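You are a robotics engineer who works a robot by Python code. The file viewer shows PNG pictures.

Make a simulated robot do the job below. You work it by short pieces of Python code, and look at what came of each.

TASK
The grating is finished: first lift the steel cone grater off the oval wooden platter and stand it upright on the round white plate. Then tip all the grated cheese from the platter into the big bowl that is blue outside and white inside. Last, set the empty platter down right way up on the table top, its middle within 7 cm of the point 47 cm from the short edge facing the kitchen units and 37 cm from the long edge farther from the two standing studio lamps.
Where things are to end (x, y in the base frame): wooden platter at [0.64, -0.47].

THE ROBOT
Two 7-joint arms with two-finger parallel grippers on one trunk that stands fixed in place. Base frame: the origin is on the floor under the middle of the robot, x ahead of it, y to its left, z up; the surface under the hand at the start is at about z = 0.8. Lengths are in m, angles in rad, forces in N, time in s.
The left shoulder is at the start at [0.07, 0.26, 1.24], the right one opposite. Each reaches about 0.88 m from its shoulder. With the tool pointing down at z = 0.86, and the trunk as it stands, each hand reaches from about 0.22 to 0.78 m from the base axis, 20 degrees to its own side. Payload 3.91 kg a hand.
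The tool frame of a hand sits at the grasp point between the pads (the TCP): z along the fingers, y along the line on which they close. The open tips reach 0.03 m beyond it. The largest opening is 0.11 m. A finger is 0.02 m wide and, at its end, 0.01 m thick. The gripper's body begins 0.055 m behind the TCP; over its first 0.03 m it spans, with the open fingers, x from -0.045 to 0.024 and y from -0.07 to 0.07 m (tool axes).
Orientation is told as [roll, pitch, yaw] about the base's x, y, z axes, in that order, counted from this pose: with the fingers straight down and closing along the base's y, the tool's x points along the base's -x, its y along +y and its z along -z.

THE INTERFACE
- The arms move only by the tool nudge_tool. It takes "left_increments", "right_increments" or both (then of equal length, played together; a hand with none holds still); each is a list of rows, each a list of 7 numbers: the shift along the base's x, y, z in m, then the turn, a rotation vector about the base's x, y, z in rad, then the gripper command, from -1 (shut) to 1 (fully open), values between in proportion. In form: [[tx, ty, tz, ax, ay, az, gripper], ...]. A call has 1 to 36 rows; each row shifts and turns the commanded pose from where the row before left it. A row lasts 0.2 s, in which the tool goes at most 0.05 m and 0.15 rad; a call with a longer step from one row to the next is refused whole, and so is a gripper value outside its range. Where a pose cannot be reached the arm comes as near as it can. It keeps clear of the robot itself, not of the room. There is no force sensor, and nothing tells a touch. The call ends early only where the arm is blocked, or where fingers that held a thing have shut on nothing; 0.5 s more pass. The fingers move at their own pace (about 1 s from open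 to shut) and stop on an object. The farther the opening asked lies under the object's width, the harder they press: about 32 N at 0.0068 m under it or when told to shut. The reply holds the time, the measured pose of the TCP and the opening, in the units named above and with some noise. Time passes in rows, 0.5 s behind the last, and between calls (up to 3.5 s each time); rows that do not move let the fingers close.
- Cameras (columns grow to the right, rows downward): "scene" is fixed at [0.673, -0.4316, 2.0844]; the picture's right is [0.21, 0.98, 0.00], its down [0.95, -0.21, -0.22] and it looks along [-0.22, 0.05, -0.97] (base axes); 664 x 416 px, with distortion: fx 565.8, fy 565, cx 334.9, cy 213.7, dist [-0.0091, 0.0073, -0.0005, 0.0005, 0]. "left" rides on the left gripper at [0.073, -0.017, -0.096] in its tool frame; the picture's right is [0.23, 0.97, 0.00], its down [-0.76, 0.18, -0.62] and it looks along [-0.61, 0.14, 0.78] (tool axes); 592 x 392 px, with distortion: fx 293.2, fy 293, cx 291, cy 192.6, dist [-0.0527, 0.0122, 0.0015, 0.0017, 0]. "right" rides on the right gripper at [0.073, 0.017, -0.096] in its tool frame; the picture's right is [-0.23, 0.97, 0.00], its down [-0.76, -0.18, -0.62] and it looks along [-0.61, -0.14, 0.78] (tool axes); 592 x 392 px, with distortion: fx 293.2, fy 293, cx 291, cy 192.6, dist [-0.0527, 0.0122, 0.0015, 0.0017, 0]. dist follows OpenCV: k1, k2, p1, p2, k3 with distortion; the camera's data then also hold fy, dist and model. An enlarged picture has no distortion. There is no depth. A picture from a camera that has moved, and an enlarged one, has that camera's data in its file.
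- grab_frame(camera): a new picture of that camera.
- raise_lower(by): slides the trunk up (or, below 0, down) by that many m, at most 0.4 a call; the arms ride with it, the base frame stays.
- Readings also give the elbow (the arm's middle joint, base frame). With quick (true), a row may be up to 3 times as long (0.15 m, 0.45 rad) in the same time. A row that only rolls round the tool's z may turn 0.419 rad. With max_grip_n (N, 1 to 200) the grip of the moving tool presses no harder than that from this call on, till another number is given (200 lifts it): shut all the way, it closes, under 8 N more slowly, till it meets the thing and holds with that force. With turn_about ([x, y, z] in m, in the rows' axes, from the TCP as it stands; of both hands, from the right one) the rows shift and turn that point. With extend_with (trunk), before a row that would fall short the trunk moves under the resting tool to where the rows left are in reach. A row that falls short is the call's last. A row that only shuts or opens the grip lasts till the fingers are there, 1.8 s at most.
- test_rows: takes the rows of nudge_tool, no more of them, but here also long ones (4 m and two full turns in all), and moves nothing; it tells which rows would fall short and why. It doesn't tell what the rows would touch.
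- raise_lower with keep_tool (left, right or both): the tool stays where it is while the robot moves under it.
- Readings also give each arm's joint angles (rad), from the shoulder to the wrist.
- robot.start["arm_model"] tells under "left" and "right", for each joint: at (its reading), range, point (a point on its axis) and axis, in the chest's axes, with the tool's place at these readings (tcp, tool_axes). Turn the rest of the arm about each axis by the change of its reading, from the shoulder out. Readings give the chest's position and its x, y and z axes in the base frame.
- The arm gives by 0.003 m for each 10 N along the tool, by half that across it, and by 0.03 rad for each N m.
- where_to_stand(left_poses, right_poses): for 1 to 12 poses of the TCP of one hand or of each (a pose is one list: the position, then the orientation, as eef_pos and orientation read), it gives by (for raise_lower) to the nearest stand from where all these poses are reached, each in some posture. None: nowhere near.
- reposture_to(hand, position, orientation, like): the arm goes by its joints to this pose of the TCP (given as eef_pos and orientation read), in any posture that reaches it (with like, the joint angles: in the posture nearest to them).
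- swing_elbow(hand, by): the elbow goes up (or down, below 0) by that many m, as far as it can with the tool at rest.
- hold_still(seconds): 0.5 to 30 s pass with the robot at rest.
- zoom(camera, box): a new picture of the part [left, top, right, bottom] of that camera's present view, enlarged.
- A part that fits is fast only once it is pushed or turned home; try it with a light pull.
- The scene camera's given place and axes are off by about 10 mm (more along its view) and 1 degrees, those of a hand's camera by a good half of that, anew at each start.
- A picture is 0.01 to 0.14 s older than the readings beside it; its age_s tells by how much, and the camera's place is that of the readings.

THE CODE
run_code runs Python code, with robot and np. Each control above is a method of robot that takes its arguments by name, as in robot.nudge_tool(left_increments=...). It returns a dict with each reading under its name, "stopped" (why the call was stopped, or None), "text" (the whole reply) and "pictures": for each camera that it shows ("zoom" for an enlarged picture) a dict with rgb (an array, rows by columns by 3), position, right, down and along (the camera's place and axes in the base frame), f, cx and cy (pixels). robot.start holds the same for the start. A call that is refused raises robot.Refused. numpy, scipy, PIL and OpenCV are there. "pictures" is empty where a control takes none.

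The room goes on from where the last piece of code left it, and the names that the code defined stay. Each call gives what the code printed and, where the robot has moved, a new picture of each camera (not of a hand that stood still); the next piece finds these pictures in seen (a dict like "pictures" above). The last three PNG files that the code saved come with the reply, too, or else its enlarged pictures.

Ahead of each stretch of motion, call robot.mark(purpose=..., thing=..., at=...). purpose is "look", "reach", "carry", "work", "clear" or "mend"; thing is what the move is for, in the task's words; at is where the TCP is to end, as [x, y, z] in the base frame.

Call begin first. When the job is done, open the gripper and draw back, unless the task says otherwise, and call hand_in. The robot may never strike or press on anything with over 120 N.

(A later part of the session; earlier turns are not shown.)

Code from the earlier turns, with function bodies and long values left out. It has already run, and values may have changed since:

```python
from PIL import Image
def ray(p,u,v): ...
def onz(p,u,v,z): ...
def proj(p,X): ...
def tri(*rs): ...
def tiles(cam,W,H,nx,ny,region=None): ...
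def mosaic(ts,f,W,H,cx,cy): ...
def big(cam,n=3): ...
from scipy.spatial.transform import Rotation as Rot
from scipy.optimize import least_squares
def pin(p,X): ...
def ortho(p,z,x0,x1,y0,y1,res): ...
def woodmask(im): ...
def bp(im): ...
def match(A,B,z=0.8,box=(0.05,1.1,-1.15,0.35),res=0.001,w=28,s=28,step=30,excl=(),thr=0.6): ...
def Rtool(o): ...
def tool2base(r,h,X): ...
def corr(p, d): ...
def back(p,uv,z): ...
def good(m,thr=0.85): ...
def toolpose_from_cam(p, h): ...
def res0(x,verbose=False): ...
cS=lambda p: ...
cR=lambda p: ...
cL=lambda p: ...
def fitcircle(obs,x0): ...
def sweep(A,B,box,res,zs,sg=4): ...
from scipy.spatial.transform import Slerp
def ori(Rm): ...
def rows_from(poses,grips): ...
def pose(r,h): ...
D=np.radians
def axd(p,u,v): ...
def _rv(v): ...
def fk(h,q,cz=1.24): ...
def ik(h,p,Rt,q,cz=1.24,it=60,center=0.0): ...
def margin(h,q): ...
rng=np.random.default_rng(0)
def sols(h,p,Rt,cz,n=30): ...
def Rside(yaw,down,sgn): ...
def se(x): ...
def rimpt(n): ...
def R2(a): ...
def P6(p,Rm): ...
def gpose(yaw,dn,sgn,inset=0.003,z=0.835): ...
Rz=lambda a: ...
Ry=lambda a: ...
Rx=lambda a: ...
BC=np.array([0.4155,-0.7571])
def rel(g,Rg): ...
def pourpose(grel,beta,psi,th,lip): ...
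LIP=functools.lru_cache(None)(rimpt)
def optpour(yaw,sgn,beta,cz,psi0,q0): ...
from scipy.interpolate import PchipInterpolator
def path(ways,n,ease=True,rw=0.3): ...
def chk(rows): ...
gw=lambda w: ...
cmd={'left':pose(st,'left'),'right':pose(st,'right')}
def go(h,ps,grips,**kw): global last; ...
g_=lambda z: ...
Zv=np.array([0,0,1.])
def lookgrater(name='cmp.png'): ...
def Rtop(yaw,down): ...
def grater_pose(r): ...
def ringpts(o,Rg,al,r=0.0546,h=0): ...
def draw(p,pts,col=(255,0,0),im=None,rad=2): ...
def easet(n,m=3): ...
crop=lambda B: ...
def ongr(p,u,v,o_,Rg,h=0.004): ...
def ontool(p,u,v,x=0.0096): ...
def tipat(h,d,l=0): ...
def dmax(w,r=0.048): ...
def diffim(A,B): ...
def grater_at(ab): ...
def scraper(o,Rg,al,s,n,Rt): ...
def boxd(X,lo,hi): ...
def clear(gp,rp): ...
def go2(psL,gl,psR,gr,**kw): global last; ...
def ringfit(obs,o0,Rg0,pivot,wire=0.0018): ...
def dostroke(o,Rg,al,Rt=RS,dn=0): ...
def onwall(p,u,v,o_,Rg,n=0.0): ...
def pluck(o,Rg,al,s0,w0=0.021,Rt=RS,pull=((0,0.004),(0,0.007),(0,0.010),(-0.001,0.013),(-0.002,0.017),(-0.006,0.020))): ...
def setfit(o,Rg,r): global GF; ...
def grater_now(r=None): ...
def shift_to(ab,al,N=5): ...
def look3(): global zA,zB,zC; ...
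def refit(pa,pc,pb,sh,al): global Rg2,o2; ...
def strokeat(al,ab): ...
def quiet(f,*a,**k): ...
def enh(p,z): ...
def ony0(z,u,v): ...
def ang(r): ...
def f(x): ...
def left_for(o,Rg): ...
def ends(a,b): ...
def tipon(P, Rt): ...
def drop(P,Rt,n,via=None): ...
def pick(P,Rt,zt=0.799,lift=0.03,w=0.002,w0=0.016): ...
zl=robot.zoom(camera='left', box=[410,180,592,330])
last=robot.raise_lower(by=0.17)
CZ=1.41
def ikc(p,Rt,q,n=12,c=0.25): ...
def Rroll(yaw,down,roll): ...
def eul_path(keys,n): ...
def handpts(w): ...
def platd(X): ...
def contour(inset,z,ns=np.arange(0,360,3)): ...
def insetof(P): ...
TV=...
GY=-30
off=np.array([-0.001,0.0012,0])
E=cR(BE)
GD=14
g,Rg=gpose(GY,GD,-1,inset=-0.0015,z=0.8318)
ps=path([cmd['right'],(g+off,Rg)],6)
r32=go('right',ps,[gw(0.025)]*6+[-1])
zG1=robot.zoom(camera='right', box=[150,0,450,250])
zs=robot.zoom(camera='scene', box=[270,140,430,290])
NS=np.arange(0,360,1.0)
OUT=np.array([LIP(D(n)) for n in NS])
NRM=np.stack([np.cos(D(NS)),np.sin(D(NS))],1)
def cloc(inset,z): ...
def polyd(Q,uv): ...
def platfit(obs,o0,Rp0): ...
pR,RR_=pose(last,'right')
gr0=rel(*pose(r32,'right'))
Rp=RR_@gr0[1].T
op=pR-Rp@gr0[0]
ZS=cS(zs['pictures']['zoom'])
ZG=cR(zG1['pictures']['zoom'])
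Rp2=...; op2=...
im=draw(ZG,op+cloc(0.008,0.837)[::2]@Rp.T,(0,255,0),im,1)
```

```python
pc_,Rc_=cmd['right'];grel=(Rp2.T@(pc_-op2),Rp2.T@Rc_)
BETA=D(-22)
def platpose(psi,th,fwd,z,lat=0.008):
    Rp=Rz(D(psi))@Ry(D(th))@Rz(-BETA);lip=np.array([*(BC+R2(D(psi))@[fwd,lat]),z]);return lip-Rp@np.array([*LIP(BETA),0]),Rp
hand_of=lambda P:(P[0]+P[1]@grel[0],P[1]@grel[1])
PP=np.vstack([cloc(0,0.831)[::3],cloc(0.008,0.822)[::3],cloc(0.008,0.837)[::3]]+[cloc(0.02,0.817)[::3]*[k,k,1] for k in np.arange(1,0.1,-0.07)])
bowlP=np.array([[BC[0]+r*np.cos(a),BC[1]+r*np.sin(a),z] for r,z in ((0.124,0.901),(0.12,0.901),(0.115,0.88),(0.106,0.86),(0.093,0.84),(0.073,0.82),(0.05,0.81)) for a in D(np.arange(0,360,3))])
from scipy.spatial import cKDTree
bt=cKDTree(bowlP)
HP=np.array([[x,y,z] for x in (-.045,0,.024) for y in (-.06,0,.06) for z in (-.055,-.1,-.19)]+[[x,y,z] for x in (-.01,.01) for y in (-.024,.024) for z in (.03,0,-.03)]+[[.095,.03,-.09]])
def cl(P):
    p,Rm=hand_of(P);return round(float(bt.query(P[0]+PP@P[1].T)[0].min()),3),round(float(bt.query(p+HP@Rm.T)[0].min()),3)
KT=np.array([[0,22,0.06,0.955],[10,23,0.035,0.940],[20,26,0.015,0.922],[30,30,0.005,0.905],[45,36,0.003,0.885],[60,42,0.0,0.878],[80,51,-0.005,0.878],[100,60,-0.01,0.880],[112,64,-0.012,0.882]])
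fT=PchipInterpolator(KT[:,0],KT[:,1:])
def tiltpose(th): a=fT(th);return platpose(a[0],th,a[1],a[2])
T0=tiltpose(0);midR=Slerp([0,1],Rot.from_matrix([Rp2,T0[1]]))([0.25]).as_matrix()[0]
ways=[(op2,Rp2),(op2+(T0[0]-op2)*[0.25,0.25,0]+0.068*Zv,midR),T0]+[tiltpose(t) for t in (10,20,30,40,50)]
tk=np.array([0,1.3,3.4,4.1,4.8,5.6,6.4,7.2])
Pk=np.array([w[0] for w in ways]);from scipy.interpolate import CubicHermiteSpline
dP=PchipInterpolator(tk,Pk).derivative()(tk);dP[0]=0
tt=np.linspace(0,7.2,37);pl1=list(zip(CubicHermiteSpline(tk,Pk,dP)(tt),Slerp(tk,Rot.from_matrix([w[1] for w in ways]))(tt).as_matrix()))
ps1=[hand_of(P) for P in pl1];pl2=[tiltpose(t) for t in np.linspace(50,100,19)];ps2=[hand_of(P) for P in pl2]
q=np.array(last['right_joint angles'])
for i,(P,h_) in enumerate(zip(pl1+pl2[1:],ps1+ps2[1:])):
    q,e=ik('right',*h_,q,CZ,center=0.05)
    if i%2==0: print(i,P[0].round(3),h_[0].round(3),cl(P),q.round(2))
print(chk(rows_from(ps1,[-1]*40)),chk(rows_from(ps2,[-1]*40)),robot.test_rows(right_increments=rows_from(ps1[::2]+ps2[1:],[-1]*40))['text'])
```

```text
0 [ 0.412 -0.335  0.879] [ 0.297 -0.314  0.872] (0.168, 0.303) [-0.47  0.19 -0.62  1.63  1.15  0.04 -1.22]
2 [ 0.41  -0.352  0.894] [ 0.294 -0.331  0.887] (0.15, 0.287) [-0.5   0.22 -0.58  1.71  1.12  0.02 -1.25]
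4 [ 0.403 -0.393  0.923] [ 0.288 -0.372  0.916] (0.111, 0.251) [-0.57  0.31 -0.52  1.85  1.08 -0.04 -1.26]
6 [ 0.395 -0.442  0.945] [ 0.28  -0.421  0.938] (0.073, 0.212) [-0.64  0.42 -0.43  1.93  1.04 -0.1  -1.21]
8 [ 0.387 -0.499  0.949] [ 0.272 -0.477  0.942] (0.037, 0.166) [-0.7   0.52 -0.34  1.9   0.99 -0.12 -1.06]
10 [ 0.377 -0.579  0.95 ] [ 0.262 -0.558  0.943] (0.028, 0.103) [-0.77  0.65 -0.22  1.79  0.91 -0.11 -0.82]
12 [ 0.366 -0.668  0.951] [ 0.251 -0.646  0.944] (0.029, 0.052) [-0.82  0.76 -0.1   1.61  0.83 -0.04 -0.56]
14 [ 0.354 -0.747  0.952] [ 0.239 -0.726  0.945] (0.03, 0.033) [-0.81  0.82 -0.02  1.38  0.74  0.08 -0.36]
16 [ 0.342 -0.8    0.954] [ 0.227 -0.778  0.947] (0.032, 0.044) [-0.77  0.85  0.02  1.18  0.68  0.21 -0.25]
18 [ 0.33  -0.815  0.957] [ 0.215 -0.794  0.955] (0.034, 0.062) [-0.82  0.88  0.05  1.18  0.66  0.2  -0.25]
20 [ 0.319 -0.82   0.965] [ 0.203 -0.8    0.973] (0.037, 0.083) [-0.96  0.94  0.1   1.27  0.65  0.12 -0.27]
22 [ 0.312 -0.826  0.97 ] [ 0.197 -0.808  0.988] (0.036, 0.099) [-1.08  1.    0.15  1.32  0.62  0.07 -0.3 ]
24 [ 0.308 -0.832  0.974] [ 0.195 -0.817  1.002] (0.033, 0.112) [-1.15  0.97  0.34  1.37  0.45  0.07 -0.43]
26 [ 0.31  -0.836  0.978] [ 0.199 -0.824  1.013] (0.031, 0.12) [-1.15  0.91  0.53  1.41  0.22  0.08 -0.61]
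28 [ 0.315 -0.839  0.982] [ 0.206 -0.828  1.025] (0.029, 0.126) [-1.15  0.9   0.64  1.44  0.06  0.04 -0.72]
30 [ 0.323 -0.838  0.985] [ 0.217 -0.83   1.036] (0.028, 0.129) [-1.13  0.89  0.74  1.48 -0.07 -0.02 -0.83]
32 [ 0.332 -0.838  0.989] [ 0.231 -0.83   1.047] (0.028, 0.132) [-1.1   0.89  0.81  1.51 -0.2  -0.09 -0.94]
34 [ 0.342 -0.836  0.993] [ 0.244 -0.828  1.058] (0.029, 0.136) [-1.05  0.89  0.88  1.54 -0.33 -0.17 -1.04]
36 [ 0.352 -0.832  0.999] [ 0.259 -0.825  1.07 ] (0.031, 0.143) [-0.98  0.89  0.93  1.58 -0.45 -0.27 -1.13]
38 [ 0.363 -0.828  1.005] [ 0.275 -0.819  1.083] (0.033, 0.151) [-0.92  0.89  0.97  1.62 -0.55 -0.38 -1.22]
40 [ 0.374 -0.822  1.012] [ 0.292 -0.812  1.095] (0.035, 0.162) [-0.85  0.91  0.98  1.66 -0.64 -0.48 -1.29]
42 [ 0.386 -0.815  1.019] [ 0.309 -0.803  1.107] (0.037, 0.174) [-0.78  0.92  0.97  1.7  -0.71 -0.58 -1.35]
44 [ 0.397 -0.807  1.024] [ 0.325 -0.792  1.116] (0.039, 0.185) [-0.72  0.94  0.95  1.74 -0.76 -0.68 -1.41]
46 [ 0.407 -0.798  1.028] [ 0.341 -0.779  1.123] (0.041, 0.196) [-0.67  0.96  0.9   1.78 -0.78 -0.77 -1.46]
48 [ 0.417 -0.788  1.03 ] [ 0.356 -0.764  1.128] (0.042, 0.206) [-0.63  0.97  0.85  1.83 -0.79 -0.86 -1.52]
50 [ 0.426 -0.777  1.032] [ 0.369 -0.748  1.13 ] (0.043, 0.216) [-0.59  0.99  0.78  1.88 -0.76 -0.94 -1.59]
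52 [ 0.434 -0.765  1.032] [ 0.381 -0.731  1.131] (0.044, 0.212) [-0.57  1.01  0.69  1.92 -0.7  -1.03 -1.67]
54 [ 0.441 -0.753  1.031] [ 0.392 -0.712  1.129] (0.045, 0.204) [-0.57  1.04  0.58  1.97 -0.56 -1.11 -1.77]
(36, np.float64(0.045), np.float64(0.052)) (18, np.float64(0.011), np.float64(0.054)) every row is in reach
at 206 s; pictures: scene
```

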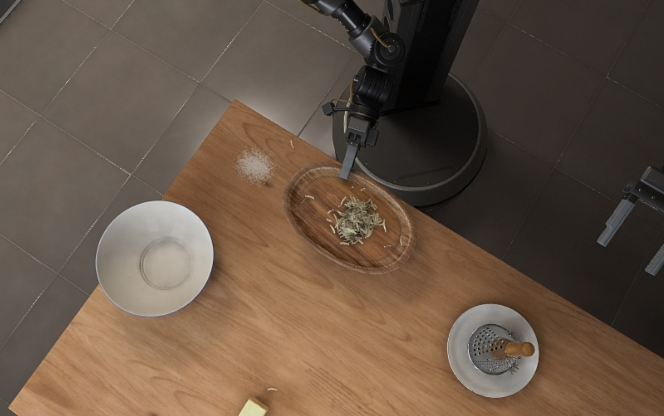

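```python
print(robot.test_rows(right_increments=rows_from(ps1,[-1]*40))['text'])
robot.mark(purpose='carry',thing='oval wooden platter with the grated cheese',at=[float(x) for x in ps1[24][0]])
r34=go('right',ps1[:25],-1)
def lookpour():
    global zs,zl
    zs=robot.zoom(camera='scene', box=[40,120,250,330])
    uv=proj(cL(seen_left),[*BC,0.93])[0];zl=robot.zoom(camera='left', box=[440,90,592,220])
seen_left=robot.grab_frame(camera='left')['pictures']['left']
lookpour()
```

```text
every row is in reach
(24, np.float64(0.045), np.float64(0.052))
time_s: 212.2
left_eef_pos: [0.6262, 0.0414, 1.259]
left_orientation: [0.01, 1.187, 2.361]
left_grip_width: 0.0694
left_joint angles: [1.566, 0.602, -1.758, 1.913, -0.223, -0.503, -1.428]
left_elbow: [0.3993, 0.4494, 1.4031]
right_eef_pos: [0.1965, -0.8163, 1.0009]
right_orientation: [-1.111, 0.278, 1.145]
right_grip_width: 0.0179
right_joint angles: [-1.11, 1.344, -0.419, 1.269, 1.025, -0.22, 0.028]
right_elbow: [-0.0061, -0.6234, 1.3455]
right joints allow a turn about the tool's z of: [2.967, -3.142]
trunk travel left (down, up): [-0.92, 0.02]
chest position: [-0.0006, -0.001, 1.4103]
chest axes: [[1.0, 0.0, 0.0], [0.0, 1.0, 0.0006], [0.0, -0.0006, 1.0]]
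err [ 0.0014  0.0005 -0.0007] [ 0.0022 -0.0054  0.0026]
at 213 s; pictures: scene, right, 437_zoom.png, 438_zoom.png
```

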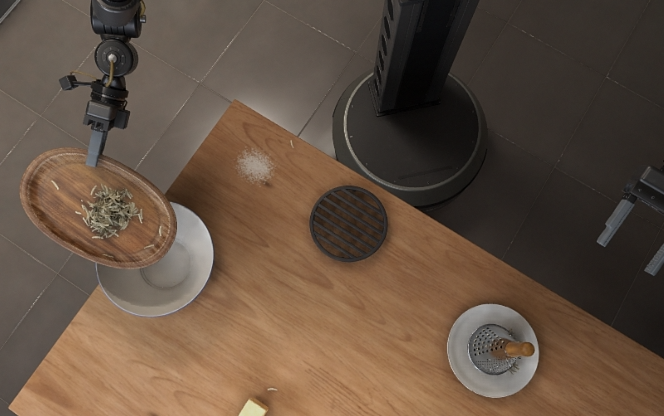

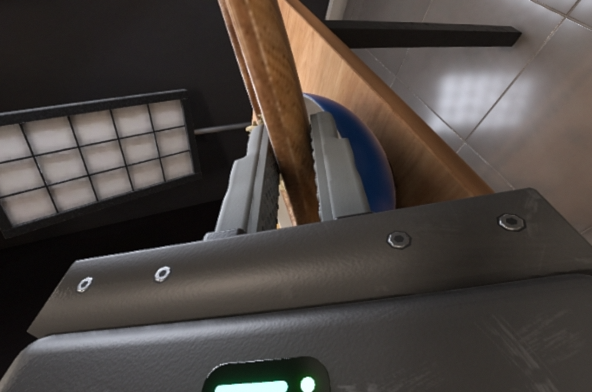

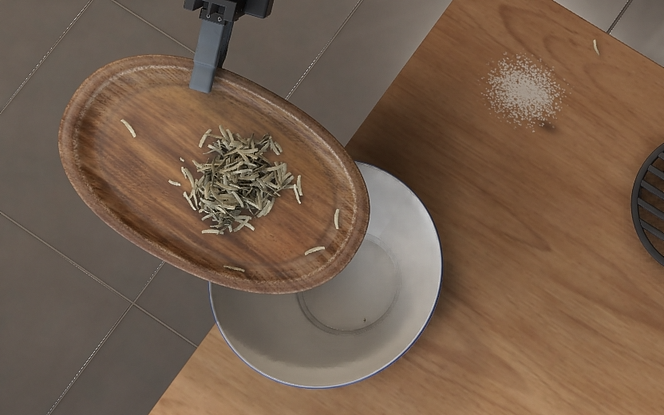

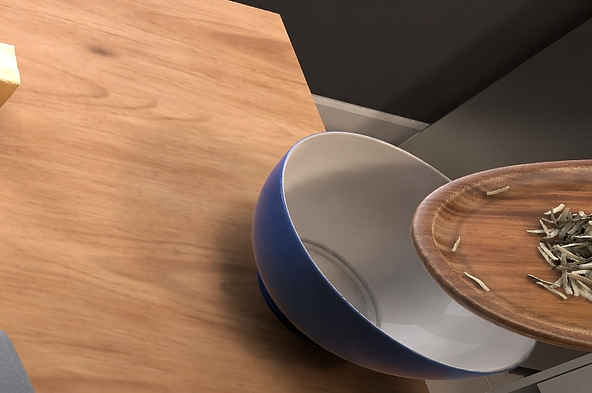

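```python
ZS=cS(zs['pictures']['zoom']);Pn=pl1[24]
def onplat(p,u,v,P,z=0.8275):
    o,r=ray(p,u,v);o=P[1].T@(o-P[0]);r=P[1].T@r;return o+r*(z-0.838-o[2])/r[2]
pts=[onplat(ZS,*uv,Pn) for uv in [(235,268),(128,128),(315,250),(337,218),(213,232),(225,130),(275,147),(298,190),(237,180)]];print(np.array(pts)[:,:2].round(3).tolist())
Image.fromarray(np.hstack([draw(ZS,Pn[0]+cloc(0,0.832)[::4]@Pn[1].T)[:393],draw(cL(zl['pictures']['zoom']),np.vstack([Pn[0]+cloc(0,0.832)[::4]@Pn[1].T,bowlP[:120:3]]))])).save('o.png')
for b in (-22,-12):
    BETA=D(b);d=np.array([np.cos(BETA),np.sin(BETA)]);w=np.array([-d[1],d[0]])
    for th in (30,45,60,75):
        P=tiltpose(th);out=[]
        for X in pts:
            C=cloc(0,0.832);C=C[NRM@d>0];k=np.argmin(np.abs((C[:,:2]-X[:2])@w));Q=P[0]+P[1]@C[k];out.append((round(float(np.hypot(*(Q[:2]-BC))),3),round(float(Q[2]),2)))
        print(b,th,out)
```

```text
[[0.063, -0.077], [-0.097, -0.005], [0.123, -0.021], [0.125, 0.019], [0.026, -0.055], [-0.017, 0.041], [0.034, 0.052], [0.076, 0.025], [0.019, 0.003]]
-22 30 [(0.075, 0.92), (0.065, 0.91), (0.007, 0.9), (0.045, 0.9), (0.067, 0.92), (0.012, 0.9), (0.041, 0.9), (0.031, 0.9), (0.01, 0.9)]
-22 45 [(0.074, 0.91), (0.065, 0.9), (0.007, 0.88), (0.045, 0.89), (0.067, 0.9), (0.012, 0.88), (0.042, 0.89), (0.031, 0.88), (0.011, 0.88)]
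-22 60 [(0.073, 0.91), (0.064, 0.9), (0.008, 0.88), (0.045, 0.88), (0.066, 0.9), (0.013, 0.88), (0.042, 0.88), (0.032, 0.88), (0.012, 0.88)]
-22 75 [(0.071, 0.91), (0.063, 0.91), (0.012, 0.88), (0.046, 0.88), (0.065, 0.91), (0.015, 0.88), (0.043, 0.88), (0.033, 0.88), (0.014, 0.88)]
-12 30 [(0.076, 0.92), (0.033, 0.91), (0.002, 0.9), (0.037, 0.9), (0.059, 0.91), (0.03, 0.9), (0.052, 0.91), (0.033, 0.9), (0.002, 0.9)]
-12 45 [(0.075, 0.91), (0.033, 0.89), (0.002, 0.88), (0.038, 0.88), (0.059, 0.9), (0.03, 0.88), (0.052, 0.89), (0.033, 0.88), (0.002, 0.88)]
-12 60 [(0.073, 0.91), (0.034, 0.88), (0.006, 0.88), (0.038, 0.88), (0.058, 0.9), (0.031, 0.88), (0.052, 0.88), (0.034, 0.88), (0.005, 0.88)]
-12 75 [(0.071, 0.92), (0.034, 0.89), (0.01, 0.88), (0.039, 0.88), (0.057, 0.9), (0.032, 0.88), (0.053, 0.89), (0.035, 0.88), (0.01, 0.88)]
at 213 s; pictures: o.png
```

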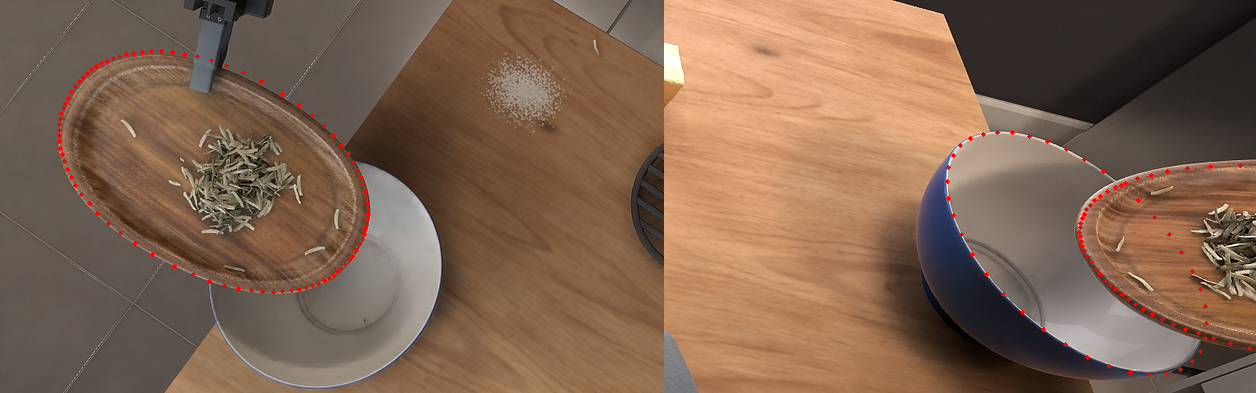

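```python
KT=np.array([[20,26,0.015,0.922,-22],[30,32,0.005,0.900,-17],[45,40,0.003,0.877,-15],[60,46,0.0,0.868,-15],[80,55,-0.005,0.866,-16],[100,63,-0.01,0.868,-18],[115,68,-0.012,0.872,-18]])
fT=PchipInterpolator(KT[:,0],KT[:,1:])
def tiltpose(th):
    global BETA
    a=fT(th);BETA=D(round(float(a[3]),2));return platpose(a[0],th,a[1],a[2])
plA=[tiltpose(t) for t in 20+38*easet(19,2)];plB=[tiltpose(t) for t in 58+42*easet(16,2)]
print([cl(P)[0] for P in plA+plB])
psA=[hand_of(P) for P in plA];psB=[hand_of(P) for P in plB];print(psA[0][0]-cmd['right'][0])
t_=robot.test_rows(right_increments=rows_from(psA+psB[1:],[-1]*40))['text'];print(t_)
if t_.startswith('every'):
    robot.mark(purpose='work',thing='grated cheese from the platter into the blue and white bowl',at=[float(x) for x in psB[-1][0]])
    r35=go('right',psA,-1);lookpour()
```

```text
[0.033, 0.032, 0.031, 0.029, 0.027, 0.025, 0.024, 0.023, 0.023, 0.022, 0.022, 0.022, 0.022, 0.023, 0.024, 0.025, 0.026, 0.027, 0.027, 0.027, 0.027, 0.028, 0.028, 0.03, 0.031, 0.032, 0.033, 0.034, 0.034, 0.035, 0.036, 0.037, 0.037, 0.038, 0.038, 0.039, 0.039]
[0. 0. 0.]
every row is in reach
(19, np.float64(0.008), np.float64(0.043))
time_s: 217.6
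left_eef_pos: [0.6267, 0.0413, 1.2587]
left_orientation: [0.01, 1.187, 2.361]
left_grip_width: 0.0694
left_joint angles: [1.564, 0.602, -1.758, 1.913, -0.222, -0.503, -1.429]
left_elbow: [0.3993, 0.4494, 1.4031]
right_eef_pos: [0.2742, -0.8083, 1.0739]
right_orientation: [-0.647, 0.818, 1.625]
right_grip_width: 0.0179
right_joint angles: [-0.827, 1.868, -0.965, 1.62, 0.911, -0.616, -0.307]
right_elbow: [0.1455, -0.6256, 1.4534]
right joints allow a turn about the tool's z of: [3.491, -2.793]
trunk travel left (down, up): [-0.92, 0.02]
chest position: [-0.001, -0.0009, 1.4115]
chest axes: [[1.0, 0.0, -0.0004], [0.0, 1.0, 0.0007], [0.0004, -0.0007, 1.0]]
err [0.     0.0002 0.0001] [ 0.0063 -0.0072 -0.0048]
at 218 s; pictures: scene, right, 442_zoom.png, 443_zoom.png
```

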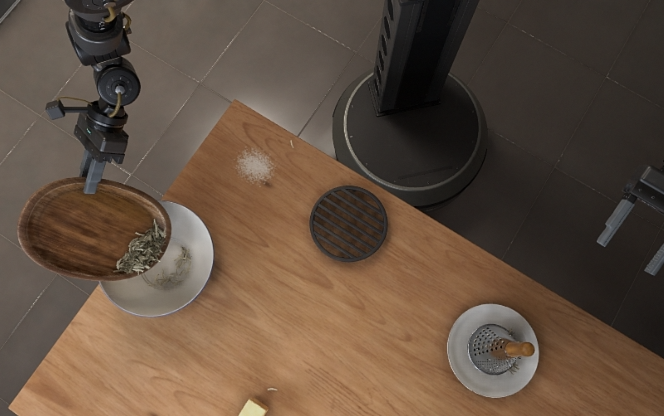

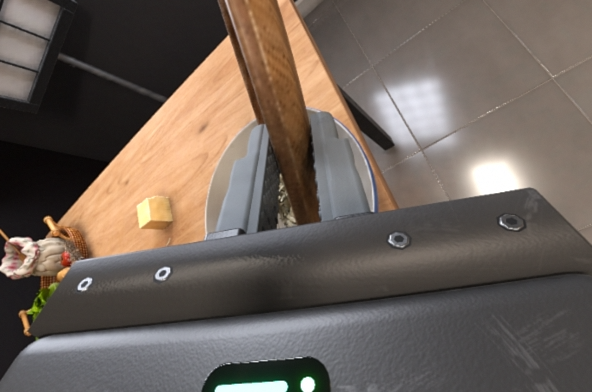

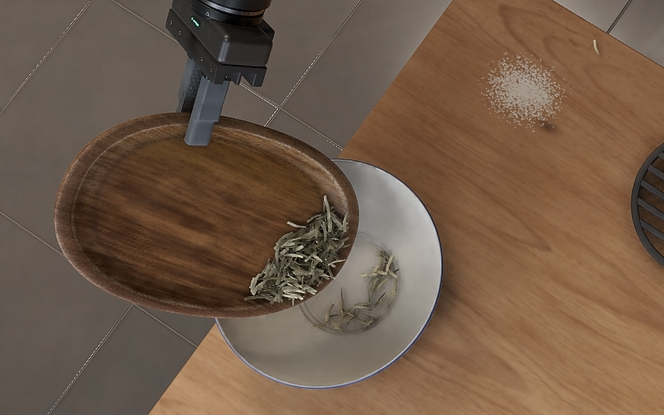

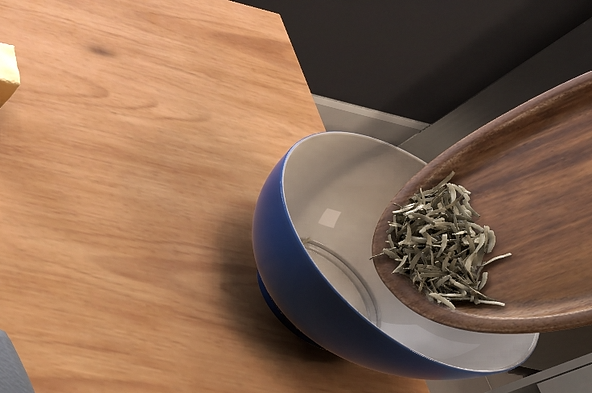

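```python
t_=robot.test_rows(right_increments=rows_from(psB,[-1]*40))['text'];print(t_)
if t_.startswith('every'):
    r36=go('right',psB,-1);lookpour();zG2=robot.zoom(camera='right', box=[150,0,450,250])
```

```text
every row is in reach
(16, np.float64(0.011), np.float64(0.058))
time_s: 221.5
left_eef_pos: [0.6271, 0.0416, 1.2589]
left_orientation: [0.012, 1.187, 2.363]
left_grip_width: 0.0694
left_joint angles: [1.564, 0.602, -1.758, 1.913, -0.223, -0.503, -1.429]
left_elbow: [0.3993, 0.4494, 1.4031]
right_eef_pos: [0.3798, -0.7082, 1.1147]
right_orientation: [0.556, 0.968, 2.935]
right_grip_width: 0.0151
right_joint angles: [-0.836, 2.084, -0.593, 1.981, 0.476, -1.059, -0.979]
right_elbow: [0.2148, -0.5981, 1.5083]
right joints allow a turn about the tool's z of: [4.363, -2.443]
trunk travel left (down, up): [-0.92, 0.02]
chest position: [-0.0007, -0.0004, 1.4114]
chest axes: [[1.0, 0.0001, -0.0006], [-0.0001, 1.0, 0.0003], [0.0006, -0.0003, 1.0]]
err [0.0014 0.0004 0.0001] [ 0.0023 -0.0106  0.0023]
at 222 s; pictures: scene, right, 447_zoom.png, 448_zoom.png, 449_zoom.png
```

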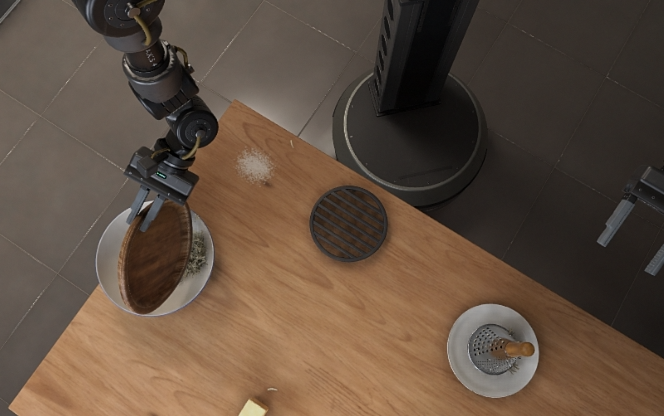

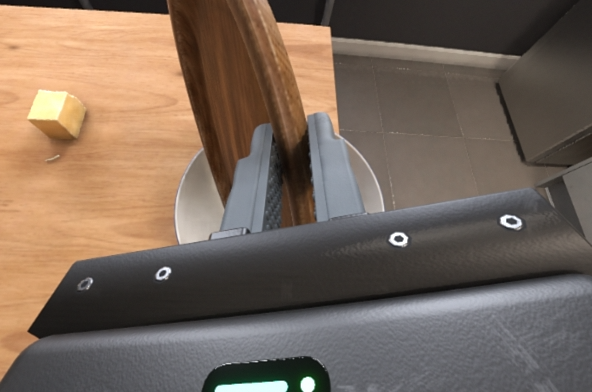

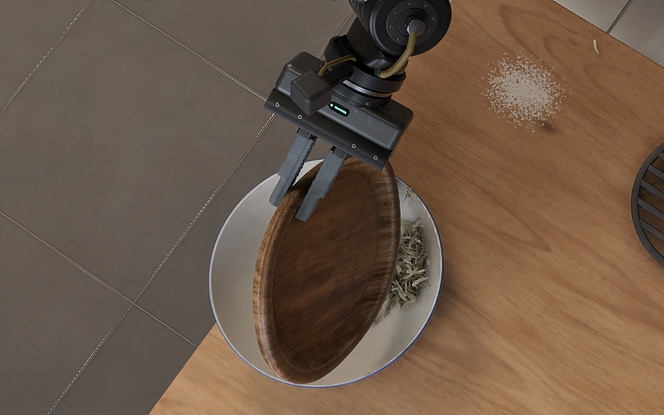

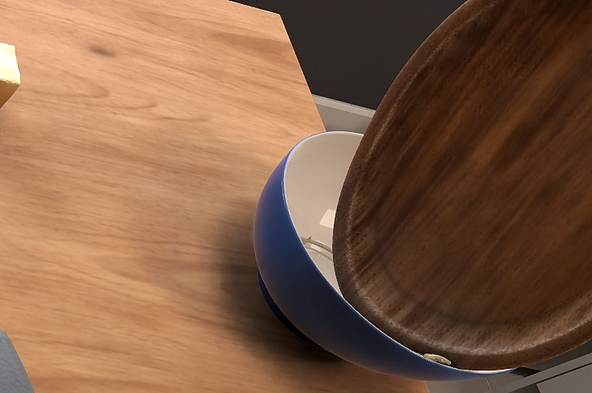

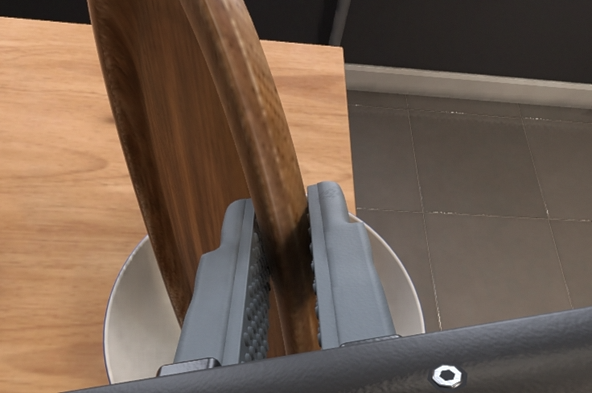

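```python
zl2=robot.zoom(camera='left', box=[470,40,592,220]);zl3=robot.zoom(camera='left', box=[500,170,580,222]);zs3=robot.zoom(camera='scene', box=[150,190,230,290])
print(robot.zoom(camera='scene', box=[150,190,230,290]).keys())
Image.fromarray(g_(zl2)).resize((1184,786)).save('l2.png');Image.fromarray(g_(zl3)).resize((1184,786)).save('l3.png');Image.fromarray(g_(zs3)).resize((1328,830)).save('s3.png')
```

```text
dict_keys(['stopped', 'text', '4.14 times; it has an f, cx and cy of its own', 'pictures'])
at 222 s; pictures: l2.png, l3.png, s3.png
```

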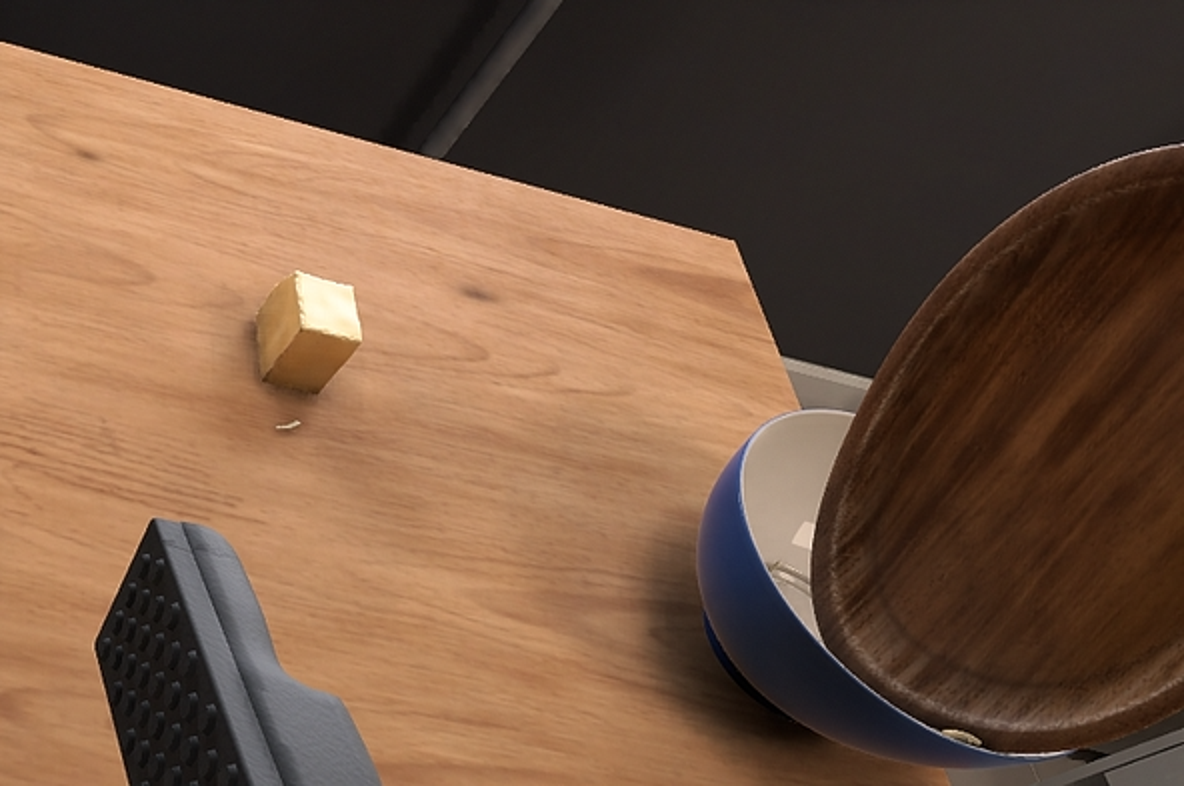

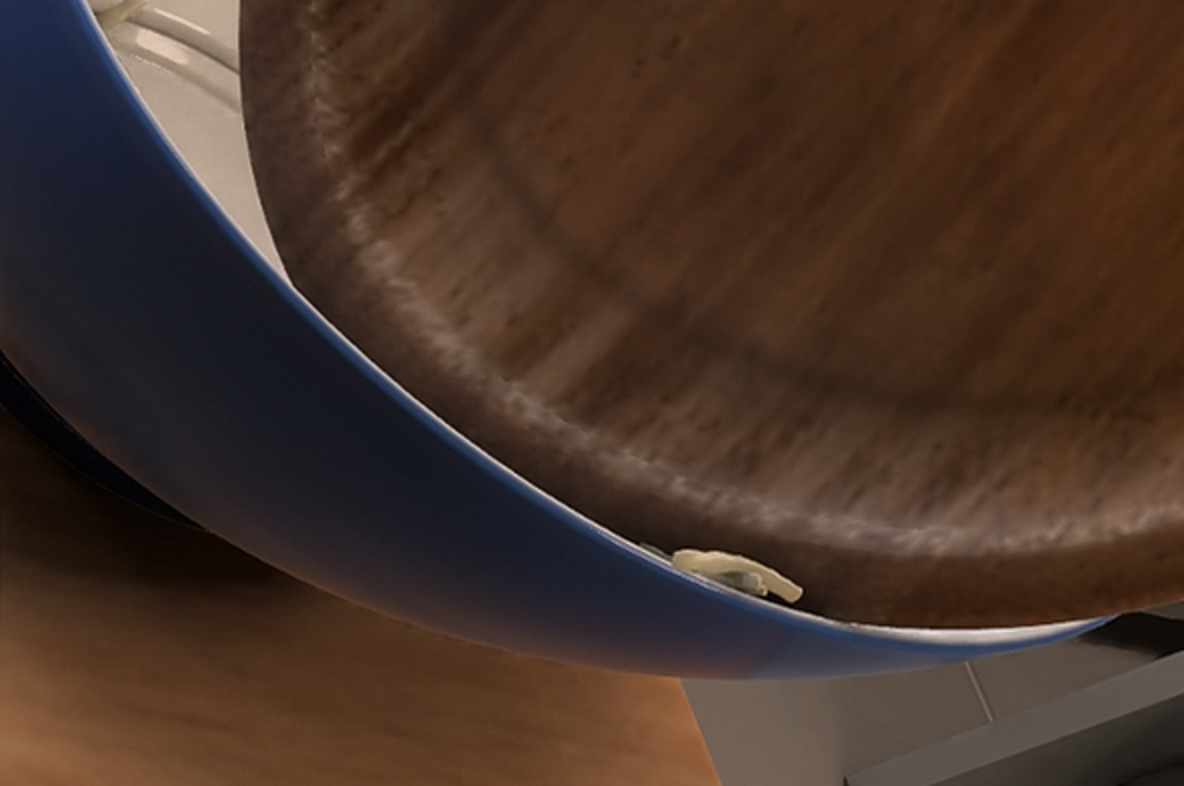

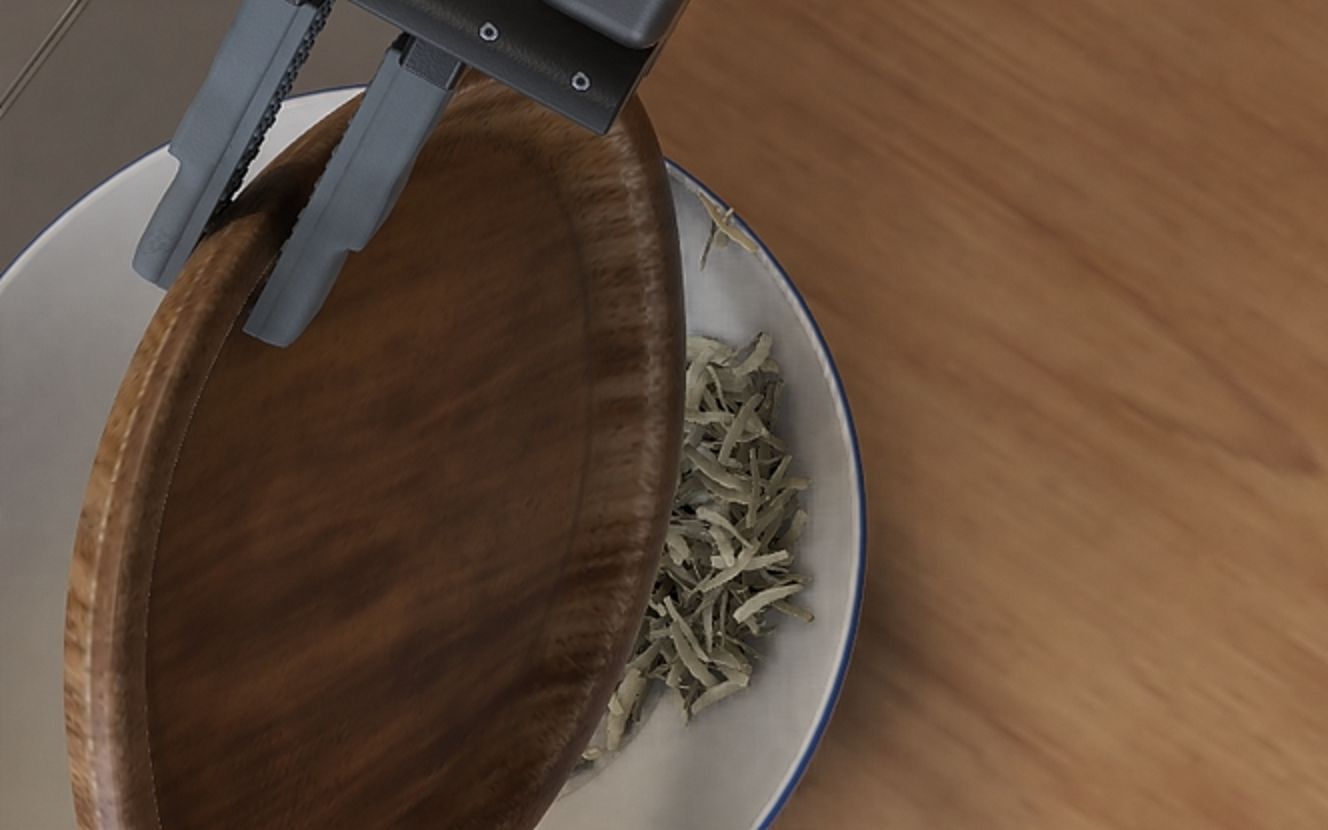

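```python
from scipy.spatial import ConvexHull
SH=np.vstack([cloc(-0.0005,0.831)[::2],cloc(0.003,0.835)[::2],cloc(0.010,0.8365)[::2],cloc(0.002,0.826)[::2],cloc(0.008,0.822)[::2],cloc(0.02,0.8175)[::2]])
def silfit(obs,o0,Rp0,piv):
    def mk(x): Rd=_rv(x[3:6]);return piv+Rd@(o0-piv)+x[:3],Rd@Rp0
    def f(x):
        o,Rp=mk(x);out=[]
        for p,U_ in obs:
            Q=pin(p,o+SH@Rp.T);h=ConvexHull(Q).equations;out+=list((np.array(U_,float)@h[:,:2].T+h[:,2]).max(1))
        return np.r_[out,x[:3]/0.01]
    best=min((least_squares(f,np.r_[0,0,0,rng.normal(0,0.2,3)*(k>0)],x_scale=0.01) for k in range(5)),key=lambda s:s.cost)
    print(best.x,best.fun.round(1));return mk(best.x)
pR,RR_=pose(last,'right');Rp=RR_@grel[1].T;op=pR-Rp@grel[0]
obs=[(cS(zs['pictures']['zoom']),[(253,300),(258,255),(272,215),(257,345),(272,372),(298,384),(330,370),(370,325),(394,280),(401,230),(396,185)]),
     (cL(zl2['pictures']['zoom']),np.array([(1150,148),(1050,188),(950,270),(870,385),(825,490),(811,570),(816,625),(1130,735),(1180,712)])/2),
     (cR(zG2['pictures']['zoom']),[(88,5),(103,90),(128,180),(155,255),(178,318),(247,5),(280,100),(302,175)])]
op3,Rp3=silfit(obs,op,Rp,pR+0.015*RR_[:,2])
print(op3,Rp3)
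gm=(Rp3.T@(pR-op3),Rp3.T@RR_);print('TCP in platter',gm[0],'was',grel[0]);print(gm[1]);print(grel[1])
print('turn in tool axes',np.degrees(Rot.from_matrix(RR_.T@Rp3@Rp.T@RR_).as_rotvec()))
Xp=op3+SH@Rp3.T;d_,k_=bt.query(Xp);print('nearest to bowl',d_.min(),Xp[d_.argmin()],bowlP[k_[d_.argmin()]],'lowest',Xp[Xp[:,2].argmin()])
def ins(d): v_=((OUT-d[:2])*NRM).sum(1);return round(float(v_.min()),4),int(NS[v_.argmin()]),round(float(d[2]+0.838),4)
for x in (-.01,.01):
    for y in (-.0076,.0076): print(x,y,ins(gm[0]+gm[1]@[x,y,.03]))
print('shreds on rim',tri(ray(cS(zs3['pictures']['zoom']),728/2,222/2),ray(cL(zl3['pictures']['zoom']),735/2,565/2)))
Image.fromarray(np.hstack([draw(p,op3+cloc(0,0.831)[::4]@Rp3.T)[:393] for p,_ in obs])).save('o.png')
```

```text
[ 0.0007 -0.0044  0.0004  0.3576  0.1288  0.194 ] [-5.1 -4.6 -3.6 -1.8 -0.7  1.1  1.1  1.3  4.8  3.3  2.1  2.1  2.8  1.
 -1.3 -1.3 -0.1  1.5  0.7  0.2  0.4  1.3 -0.5 -4.3 -5.2  4.2  0.6  0.6
  0.1 -0.4  0. ]
[ 0.4295 -0.7105  1.0127] [[-0.4799 -0.837   0.263 ]
 [ 0.2377  0.1645  0.9573]
 [-0.8445  0.5219  0.12  ]]
TCP in platter [-0.0618  0.0952  0.0014] was [-0.0678  0.0955 -0.007 ]
[[-0.9896 -0.1413 -0.0269]
 [-0.0536  0.5361 -0.8424]
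 [ 0.1335 -0.8322 -0.5381]]
[[-0.9628 -0.0732  0.2602]
 [-0.2702  0.231  -0.9347]
 [ 0.0083 -0.9702 -0.2421]]
turn in tool axes [ 19.6668 -14.4358   1.5887]
nearest to bowl 0.0010428284067322642 [ 0.3315 -0.6728  0.9014] [ 0.3306 -0.6722  0.901 ] lowest [ 0.3941 -0.6896  0.8649]
-0.01 -0.0076 (0.032, 103, 0.8282)
-0.01 0.0076 (0.0236, 103, 0.8156)
0.01 -0.0076 (0.0277, 109, 0.8309)
0.01 0.0076 (0.0193, 109, 0.8183)
shreds on rim (array([ 0.3506, -0.6544,  0.9074]), [4.779404880162684e-05, 4.7794048801626575e-05])
at 222 s; pictures: o.png
```

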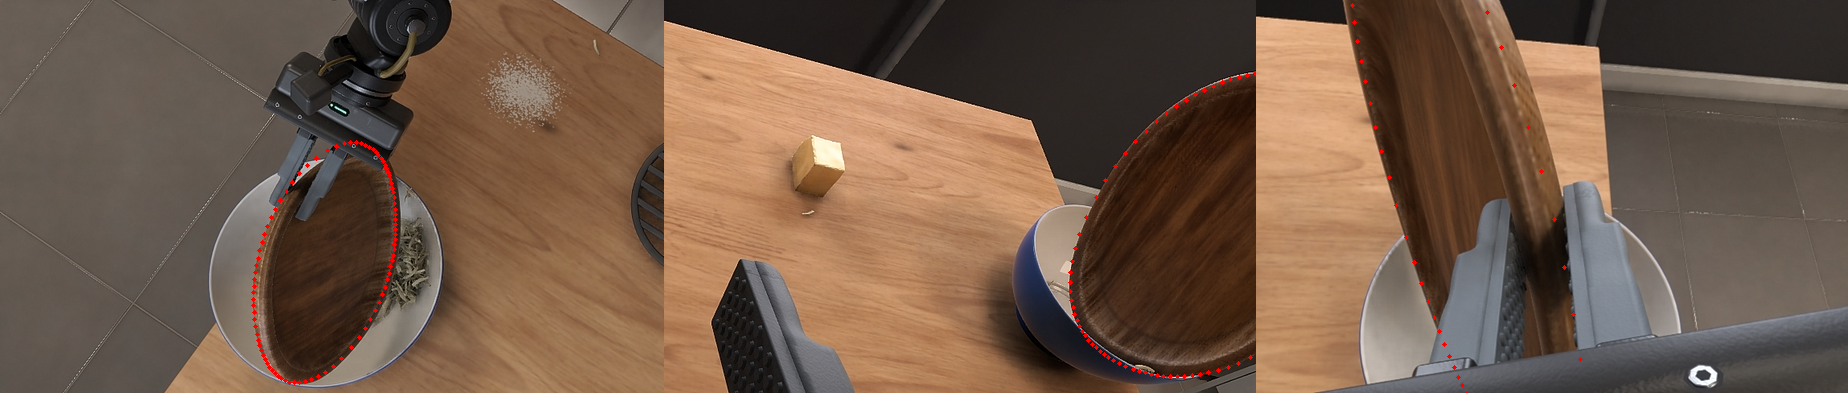

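```python
grel_old=grel;pc_,Rc_=cmd['right']
grel=gm;Pa=(pc_-Rc_@grel[1].T@grel[0],Rc_@grel[1].T)
GP=grel[0]+grel[1]@[0,0,0.017];GP[2]=-0.011   # grip point in the platter's axes
BH=np.arctan2(-GP[1],-GP[0]);print(GP,np.degrees(BH))
def decomp(Rp):
    n=Rp[:,2];psi=np.arctan2(n[1],n[0]);th=np.arccos(n[2]);M=(Rz(psi)@Ry(th)).T@Rp;return np.degrees([psi,th,-np.arctan2(M[1,0],M[0,0])])
a0=decomp(Pa[1]);g0_=Pa[0]+Pa[1]@GP;print(a0,g0_)
def Pk_(k): Rp=Rz(D(k[3]))@Ry(D(k[4]))@Rz(-D(k[5]));return k[:3]-Rp@GP,Rp
bh=np.degrees(BH);PSI_E=24
ge=np.array([0.637,-0.467,0])+Rz(D(PSI_E-bh))@GP;print(ge)
keys=np.array([[*g0_,*a0],[*(g0_+[0.05,-0.015,0.02]),a0[0]-2,a0[1]-3,a0[2]-10],[0.475,-0.70,1.19,62,70,bh],[0.52,-0.60,1.13,42,42,bh],[0.54,-0.53,1.02,28,14,bh],[ge[0],ge[1],0.945,PSI_E,1,bh]])
tk=np.array([0,1.0,2.4,3.8,5.0,6.2]);dK=PchipInterpolator(tk,keys).derivative()(tk);dK[0]=0;dK[-1]=0
plC=[Pk_(k) for k in CubicHermiteSpline(tk,keys,dK)(np.linspace(0,6.2,32))];psC=[hand_of(P) for P in plC]
q=np.array(last['right_joint angles'])
for i,(P,h_) in enumerate(zip(plC,psC)):
    q,e=ik('right',*h_,q,CZ,center=0.05);X=P[0]+PP@P[1].T;c=P[0]+P[1]@GP;Xf=c+(X-c)@_rv(h_[1][:,0]*D(-24)).T
    print(i,h_[0].round(3),cl(P),'flopped',round(float(bt.query(Xf)[0].min()),3),Xf[:,2].min().round(3),'perched',np.linalg.norm(X-[0.3506,-0.6544,0.9074],axis=1).min().round(3),q.round(2),round(e,3))
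print(chk(rows_from(psC,[-1]*40)),robot.test_rows(right_increments=rows_from(psC+[(psC[-1][0]-0.12*Zv,psC[-1][1])],[-1]*40))['text']);print(psC[-1][1])
```

```text
[-0.0622  0.0809 -0.011 ] -52.436674848678116
[ 74.4444  83.3936 -32.2717] [ 0.3873 -0.723   1.106 ]
[ 0.5438 -0.5085 -0.011 ]
0 [ 0.378 -0.709  1.115] (0.002, 0.186) flopped 0.01 0.864 perched 0.025 [-0.77  2.04 -0.58  1.98  0.41 -1.05 -1.01] 0.0
1 [ 0.383 -0.71   1.116] (0.001, 0.188) flopped 0.013 0.865 perched 0.024 [-0.7   2.   -0.57  1.98  0.31 -1.03 -1.01] 0.0
2 [ 0.393 -0.714  1.12 ] (0.006, 0.194) flopped 0.018 0.869 perched 0.021 [-0.62  1.98 -0.53  1.95  0.12 -0.97 -0.95] 0.0
3 [ 0.407 -0.719  1.125] (0.013, 0.201) flopped 0.026 0.874 perched 0.02 [-0.56  1.96 -0.46  1.92 -0.09 -0.89 -0.89] 0.0
4 [ 0.42  -0.723  1.131] (0.02, 0.211) flopped 0.034 0.88 perched 0.022 [-0.53  1.94 -0.37  1.88 -0.26 -0.81 -0.85] 0.0
5 [ 0.43  -0.725  1.137] (0.024, 0.214) flopped 0.039 0.886 perched 0.022 [-0.52  1.93 -0.29  1.85 -0.38 -0.74 -0.83] 0.0
6 [ 0.437 -0.724  1.145] (0.026, 0.22) flopped 0.043 0.895 perched 0.025 [-0.51  1.93 -0.23  1.83 -0.48 -0.69 -0.8 ] 0.0
7 [ 0.443 -0.721  1.156] (0.028, 0.229) flopped 0.047 0.906 perched 0.034 [-0.5   1.94 -0.17  1.81 -0.59 -0.62 -0.76] 0.0
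8 [ 0.449 -0.716  1.169] (0.033, 0.239) flopped 0.051 0.92 perched 0.049 [-0.5   1.96 -0.11  1.8  -0.68 -0.56 -0.71] 0.0
9 [ 0.454 -0.71   1.182] (0.042, 0.25) flopped 0.056 0.933 perched 0.068 [-0.5   1.99 -0.07  1.79 -0.75 -0.49 -0.65] 0.0
10 [ 0.46  -0.704  1.193] (0.056, 0.26) flopped 0.059 0.945 perched 0.086 [-0.51  2.02 -0.03  1.78 -0.8  -0.43 -0.6 ] 0.0
11 [ 0.465 -0.696  1.201] (0.07, 0.267) flopped 0.06 0.954 perched 0.105 [-0.52  2.04  0.01  1.77 -0.84 -0.37 -0.55] 0.0
12 [ 0.471 -0.689  1.205] (0.082, 0.27) flopped 0.059 0.957 perched 0.123 [-0.54  2.06  0.05  1.77 -0.86 -0.34 -0.49] 0.0
13 [ 0.477 -0.679  1.203] (0.093, 0.269) flopped 0.056 0.957 perched 0.142 [-0.57  2.07  0.08  1.76 -0.87 -0.32 -0.42] 0.0
14 [ 0.484 -0.667  1.198] (0.11, 0.265) flopped 0.057 0.954 perched 0.165 [-0.61  2.07  0.12  1.76 -0.86 -0.3  -0.33] 0.0
15 [ 0.491 -0.653  1.191] (0.13, 0.26) flopped 0.07 0.949 perched 0.192 [-0.65  2.08  0.16  1.77 -0.85 -0.29 -0.24] 0.0
16 [ 0.498 -0.637  1.181] (0.153, 0.249) flopped 0.087 0.944 perched 0.22 [-0.69  2.08  0.2   1.78 -0.83 -0.29 -0.13] 0.0
17 [ 0.504 -0.622  1.17 ] (0.175, 0.236) flopped 0.107 0.939 perched 0.242 [-0.73  2.07  0.23  1.8  -0.8  -0.31 -0.03] 0.0
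18 [ 0.51  -0.607  1.159] (0.19, 0.225) flopped 0.124 0.935 perched 0.257 [-0.77  2.07  0.26  1.82 -0.75 -0.34  0.06] 0.0
19 [ 0.514 -0.593  1.147] (0.2, 0.215) flopped 0.136 0.932 perched 0.265 [-0.82  2.06  0.28  1.84 -0.7  -0.38  0.14] 0.0
20 [ 0.518 -0.58   1.132] (0.202, 0.205) flopped 0.144 0.929 perched 0.267 [-0.87  2.05  0.3   1.86 -0.63 -0.43  0.21] 0.0
21 [ 0.521 -0.567  1.114] (0.197, 0.194) flopped 0.147 0.923 perched 0.264 [-0.95  2.04  0.31  1.88 -0.53 -0.49  0.27] 0.0
22 [ 0.524 -0.554  1.093] (0.185, 0.182) flopped 0.143 0.917 perched 0.258 [-1.04  2.04  0.33  1.89 -0.41 -0.57  0.31] 0.0
23 [ 0.526 -0.543  1.072] (0.17, 0.169) flopped 0.136 0.91 perched 0.25 [-1.14  2.05  0.34  1.89 -0.26 -0.65  0.34] 0.0
24 [ 0.528 -0.533  1.052] (0.156, 0.16) flopped 0.128 0.904 perched 0.242 [-1.15  2.23  0.09  1.88  0.05 -0.72  0.48] 0.016
25 [ 0.529 -0.526  1.035] (0.145, 0.154) flopped 0.12 0.898 perched 0.236 [-1.15  2.34 -0.02  1.86  0.24 -0.79  0.56] 0.065
26 [ 0.529 -0.52   1.018] (0.134, 0.149) flopped 0.112 0.891 perched 0.229 [-1.15  2.37 -0.05  1.85  0.38 -0.85  0.56] 0.113
27 [ 0.53  -0.515  1.001] (0.123, 0.141) flopped 0.104 0.884 perched 0.223 [-1.15  2.39 -0.08  1.85  0.54 -0.91  0.53] 0.164
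28 [ 0.53  -0.511  0.985] (0.115, 0.133) flopped 0.098 0.877 perched 0.218 [-1.15  2.41 -0.11  1.84  0.72 -0.97  0.47] 0.215
29 [ 0.53  -0.508  0.971] (0.108, 0.124) flopped 0.094 0.87 perched 0.215 [-1.15  2.42 -0.13  1.84  0.91 -1.02  0.37] 0.262
30 [ 0.53  -0.505  0.961] (0.104, 0.114) flopped 0.091 0.866 perched 0.213 [-1.15  2.41 -0.13  1.85  1.07 -1.04  0.25] 0.301
31 [ 0.53  -0.505  0.958] (0.102, 0.11) flopped 0.09 0.864 perched 0.212 [-1.15  2.4  -0.12  1.86  1.15 -1.04  0.19] 0.317
(31, np.float64(0.025), np.float64(0.103)) every row is in reach
[[-0.1777 -0.5675  0.804 ]
 [-0.9736 -0.0175 -0.2276]
 [ 0.1432 -0.8232 -0.5494]]
at 222 s; pictures: scene
```

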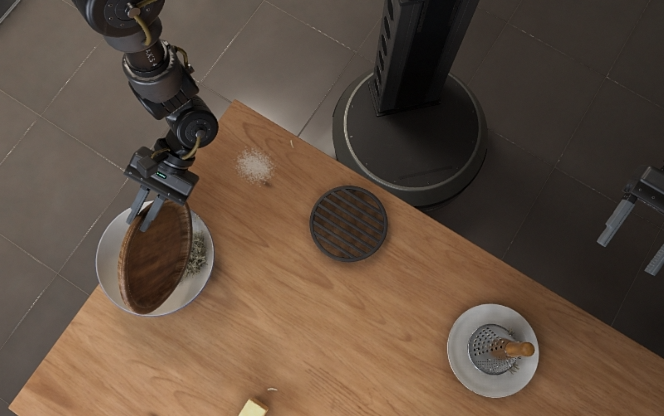

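```python
robot.mark(purpose='carry',thing='empty oval wooden platter',at=[0.53,-0.505,0.833])
r37=go('right',psC,-1)
zs=robot.zoom(camera='scene', box=[215,255,415,400]);zG3=robot.zoom(camera='right', box=[130,0,450,250]);zl=robot.zoom(camera='left', box=[340,70,592,240]);zsb=robot.zoom(camera='scene', box=[80,160,280,330])
```

```text
(31, np.float64(0.025), np.float64(0.103))
time_s: 230.0
left_eef_pos: [0.627, 0.0416, 1.2591]
left_orientation: [0.01, 1.187, 2.363]
left_grip_width: 0.0694
left_joint angles: [1.567, 0.602, -1.756, 1.915, -0.227, -0.503, -1.426]
left_elbow: [0.3993, 0.4494, 1.4031]
right_eef_pos: [0.5296, -0.5049, 0.9585]
right_orientation: [-0.979, 0.14, 1.388]
right_grip_width: 0.0151
right_joint angles: [0.646, 1.138, -1.555, 1.679, 0.414, -0.733, -0.236]
right_elbow: [0.1835, -0.5924, 1.2608]
right joints allow a turn about the tool's z of: [5.061, -3.142]
trunk travel left (down, up): [-0.92, 0.02]
chest position: [0.0002, -0.0009, 1.4088]
chest axes: [[1.0, 0.0, -0.0005], [0.0, 1.0, 0.0003], [0.0005, -0.0003, 1.0]]
err [-0.0006 -0.0003  0.0009] [ 0.0043  0.0025 -0.0027]
at 230 s; pictures: scene, right, 459_zoom.png, 460_zoom.png, 461_zoom.png
```

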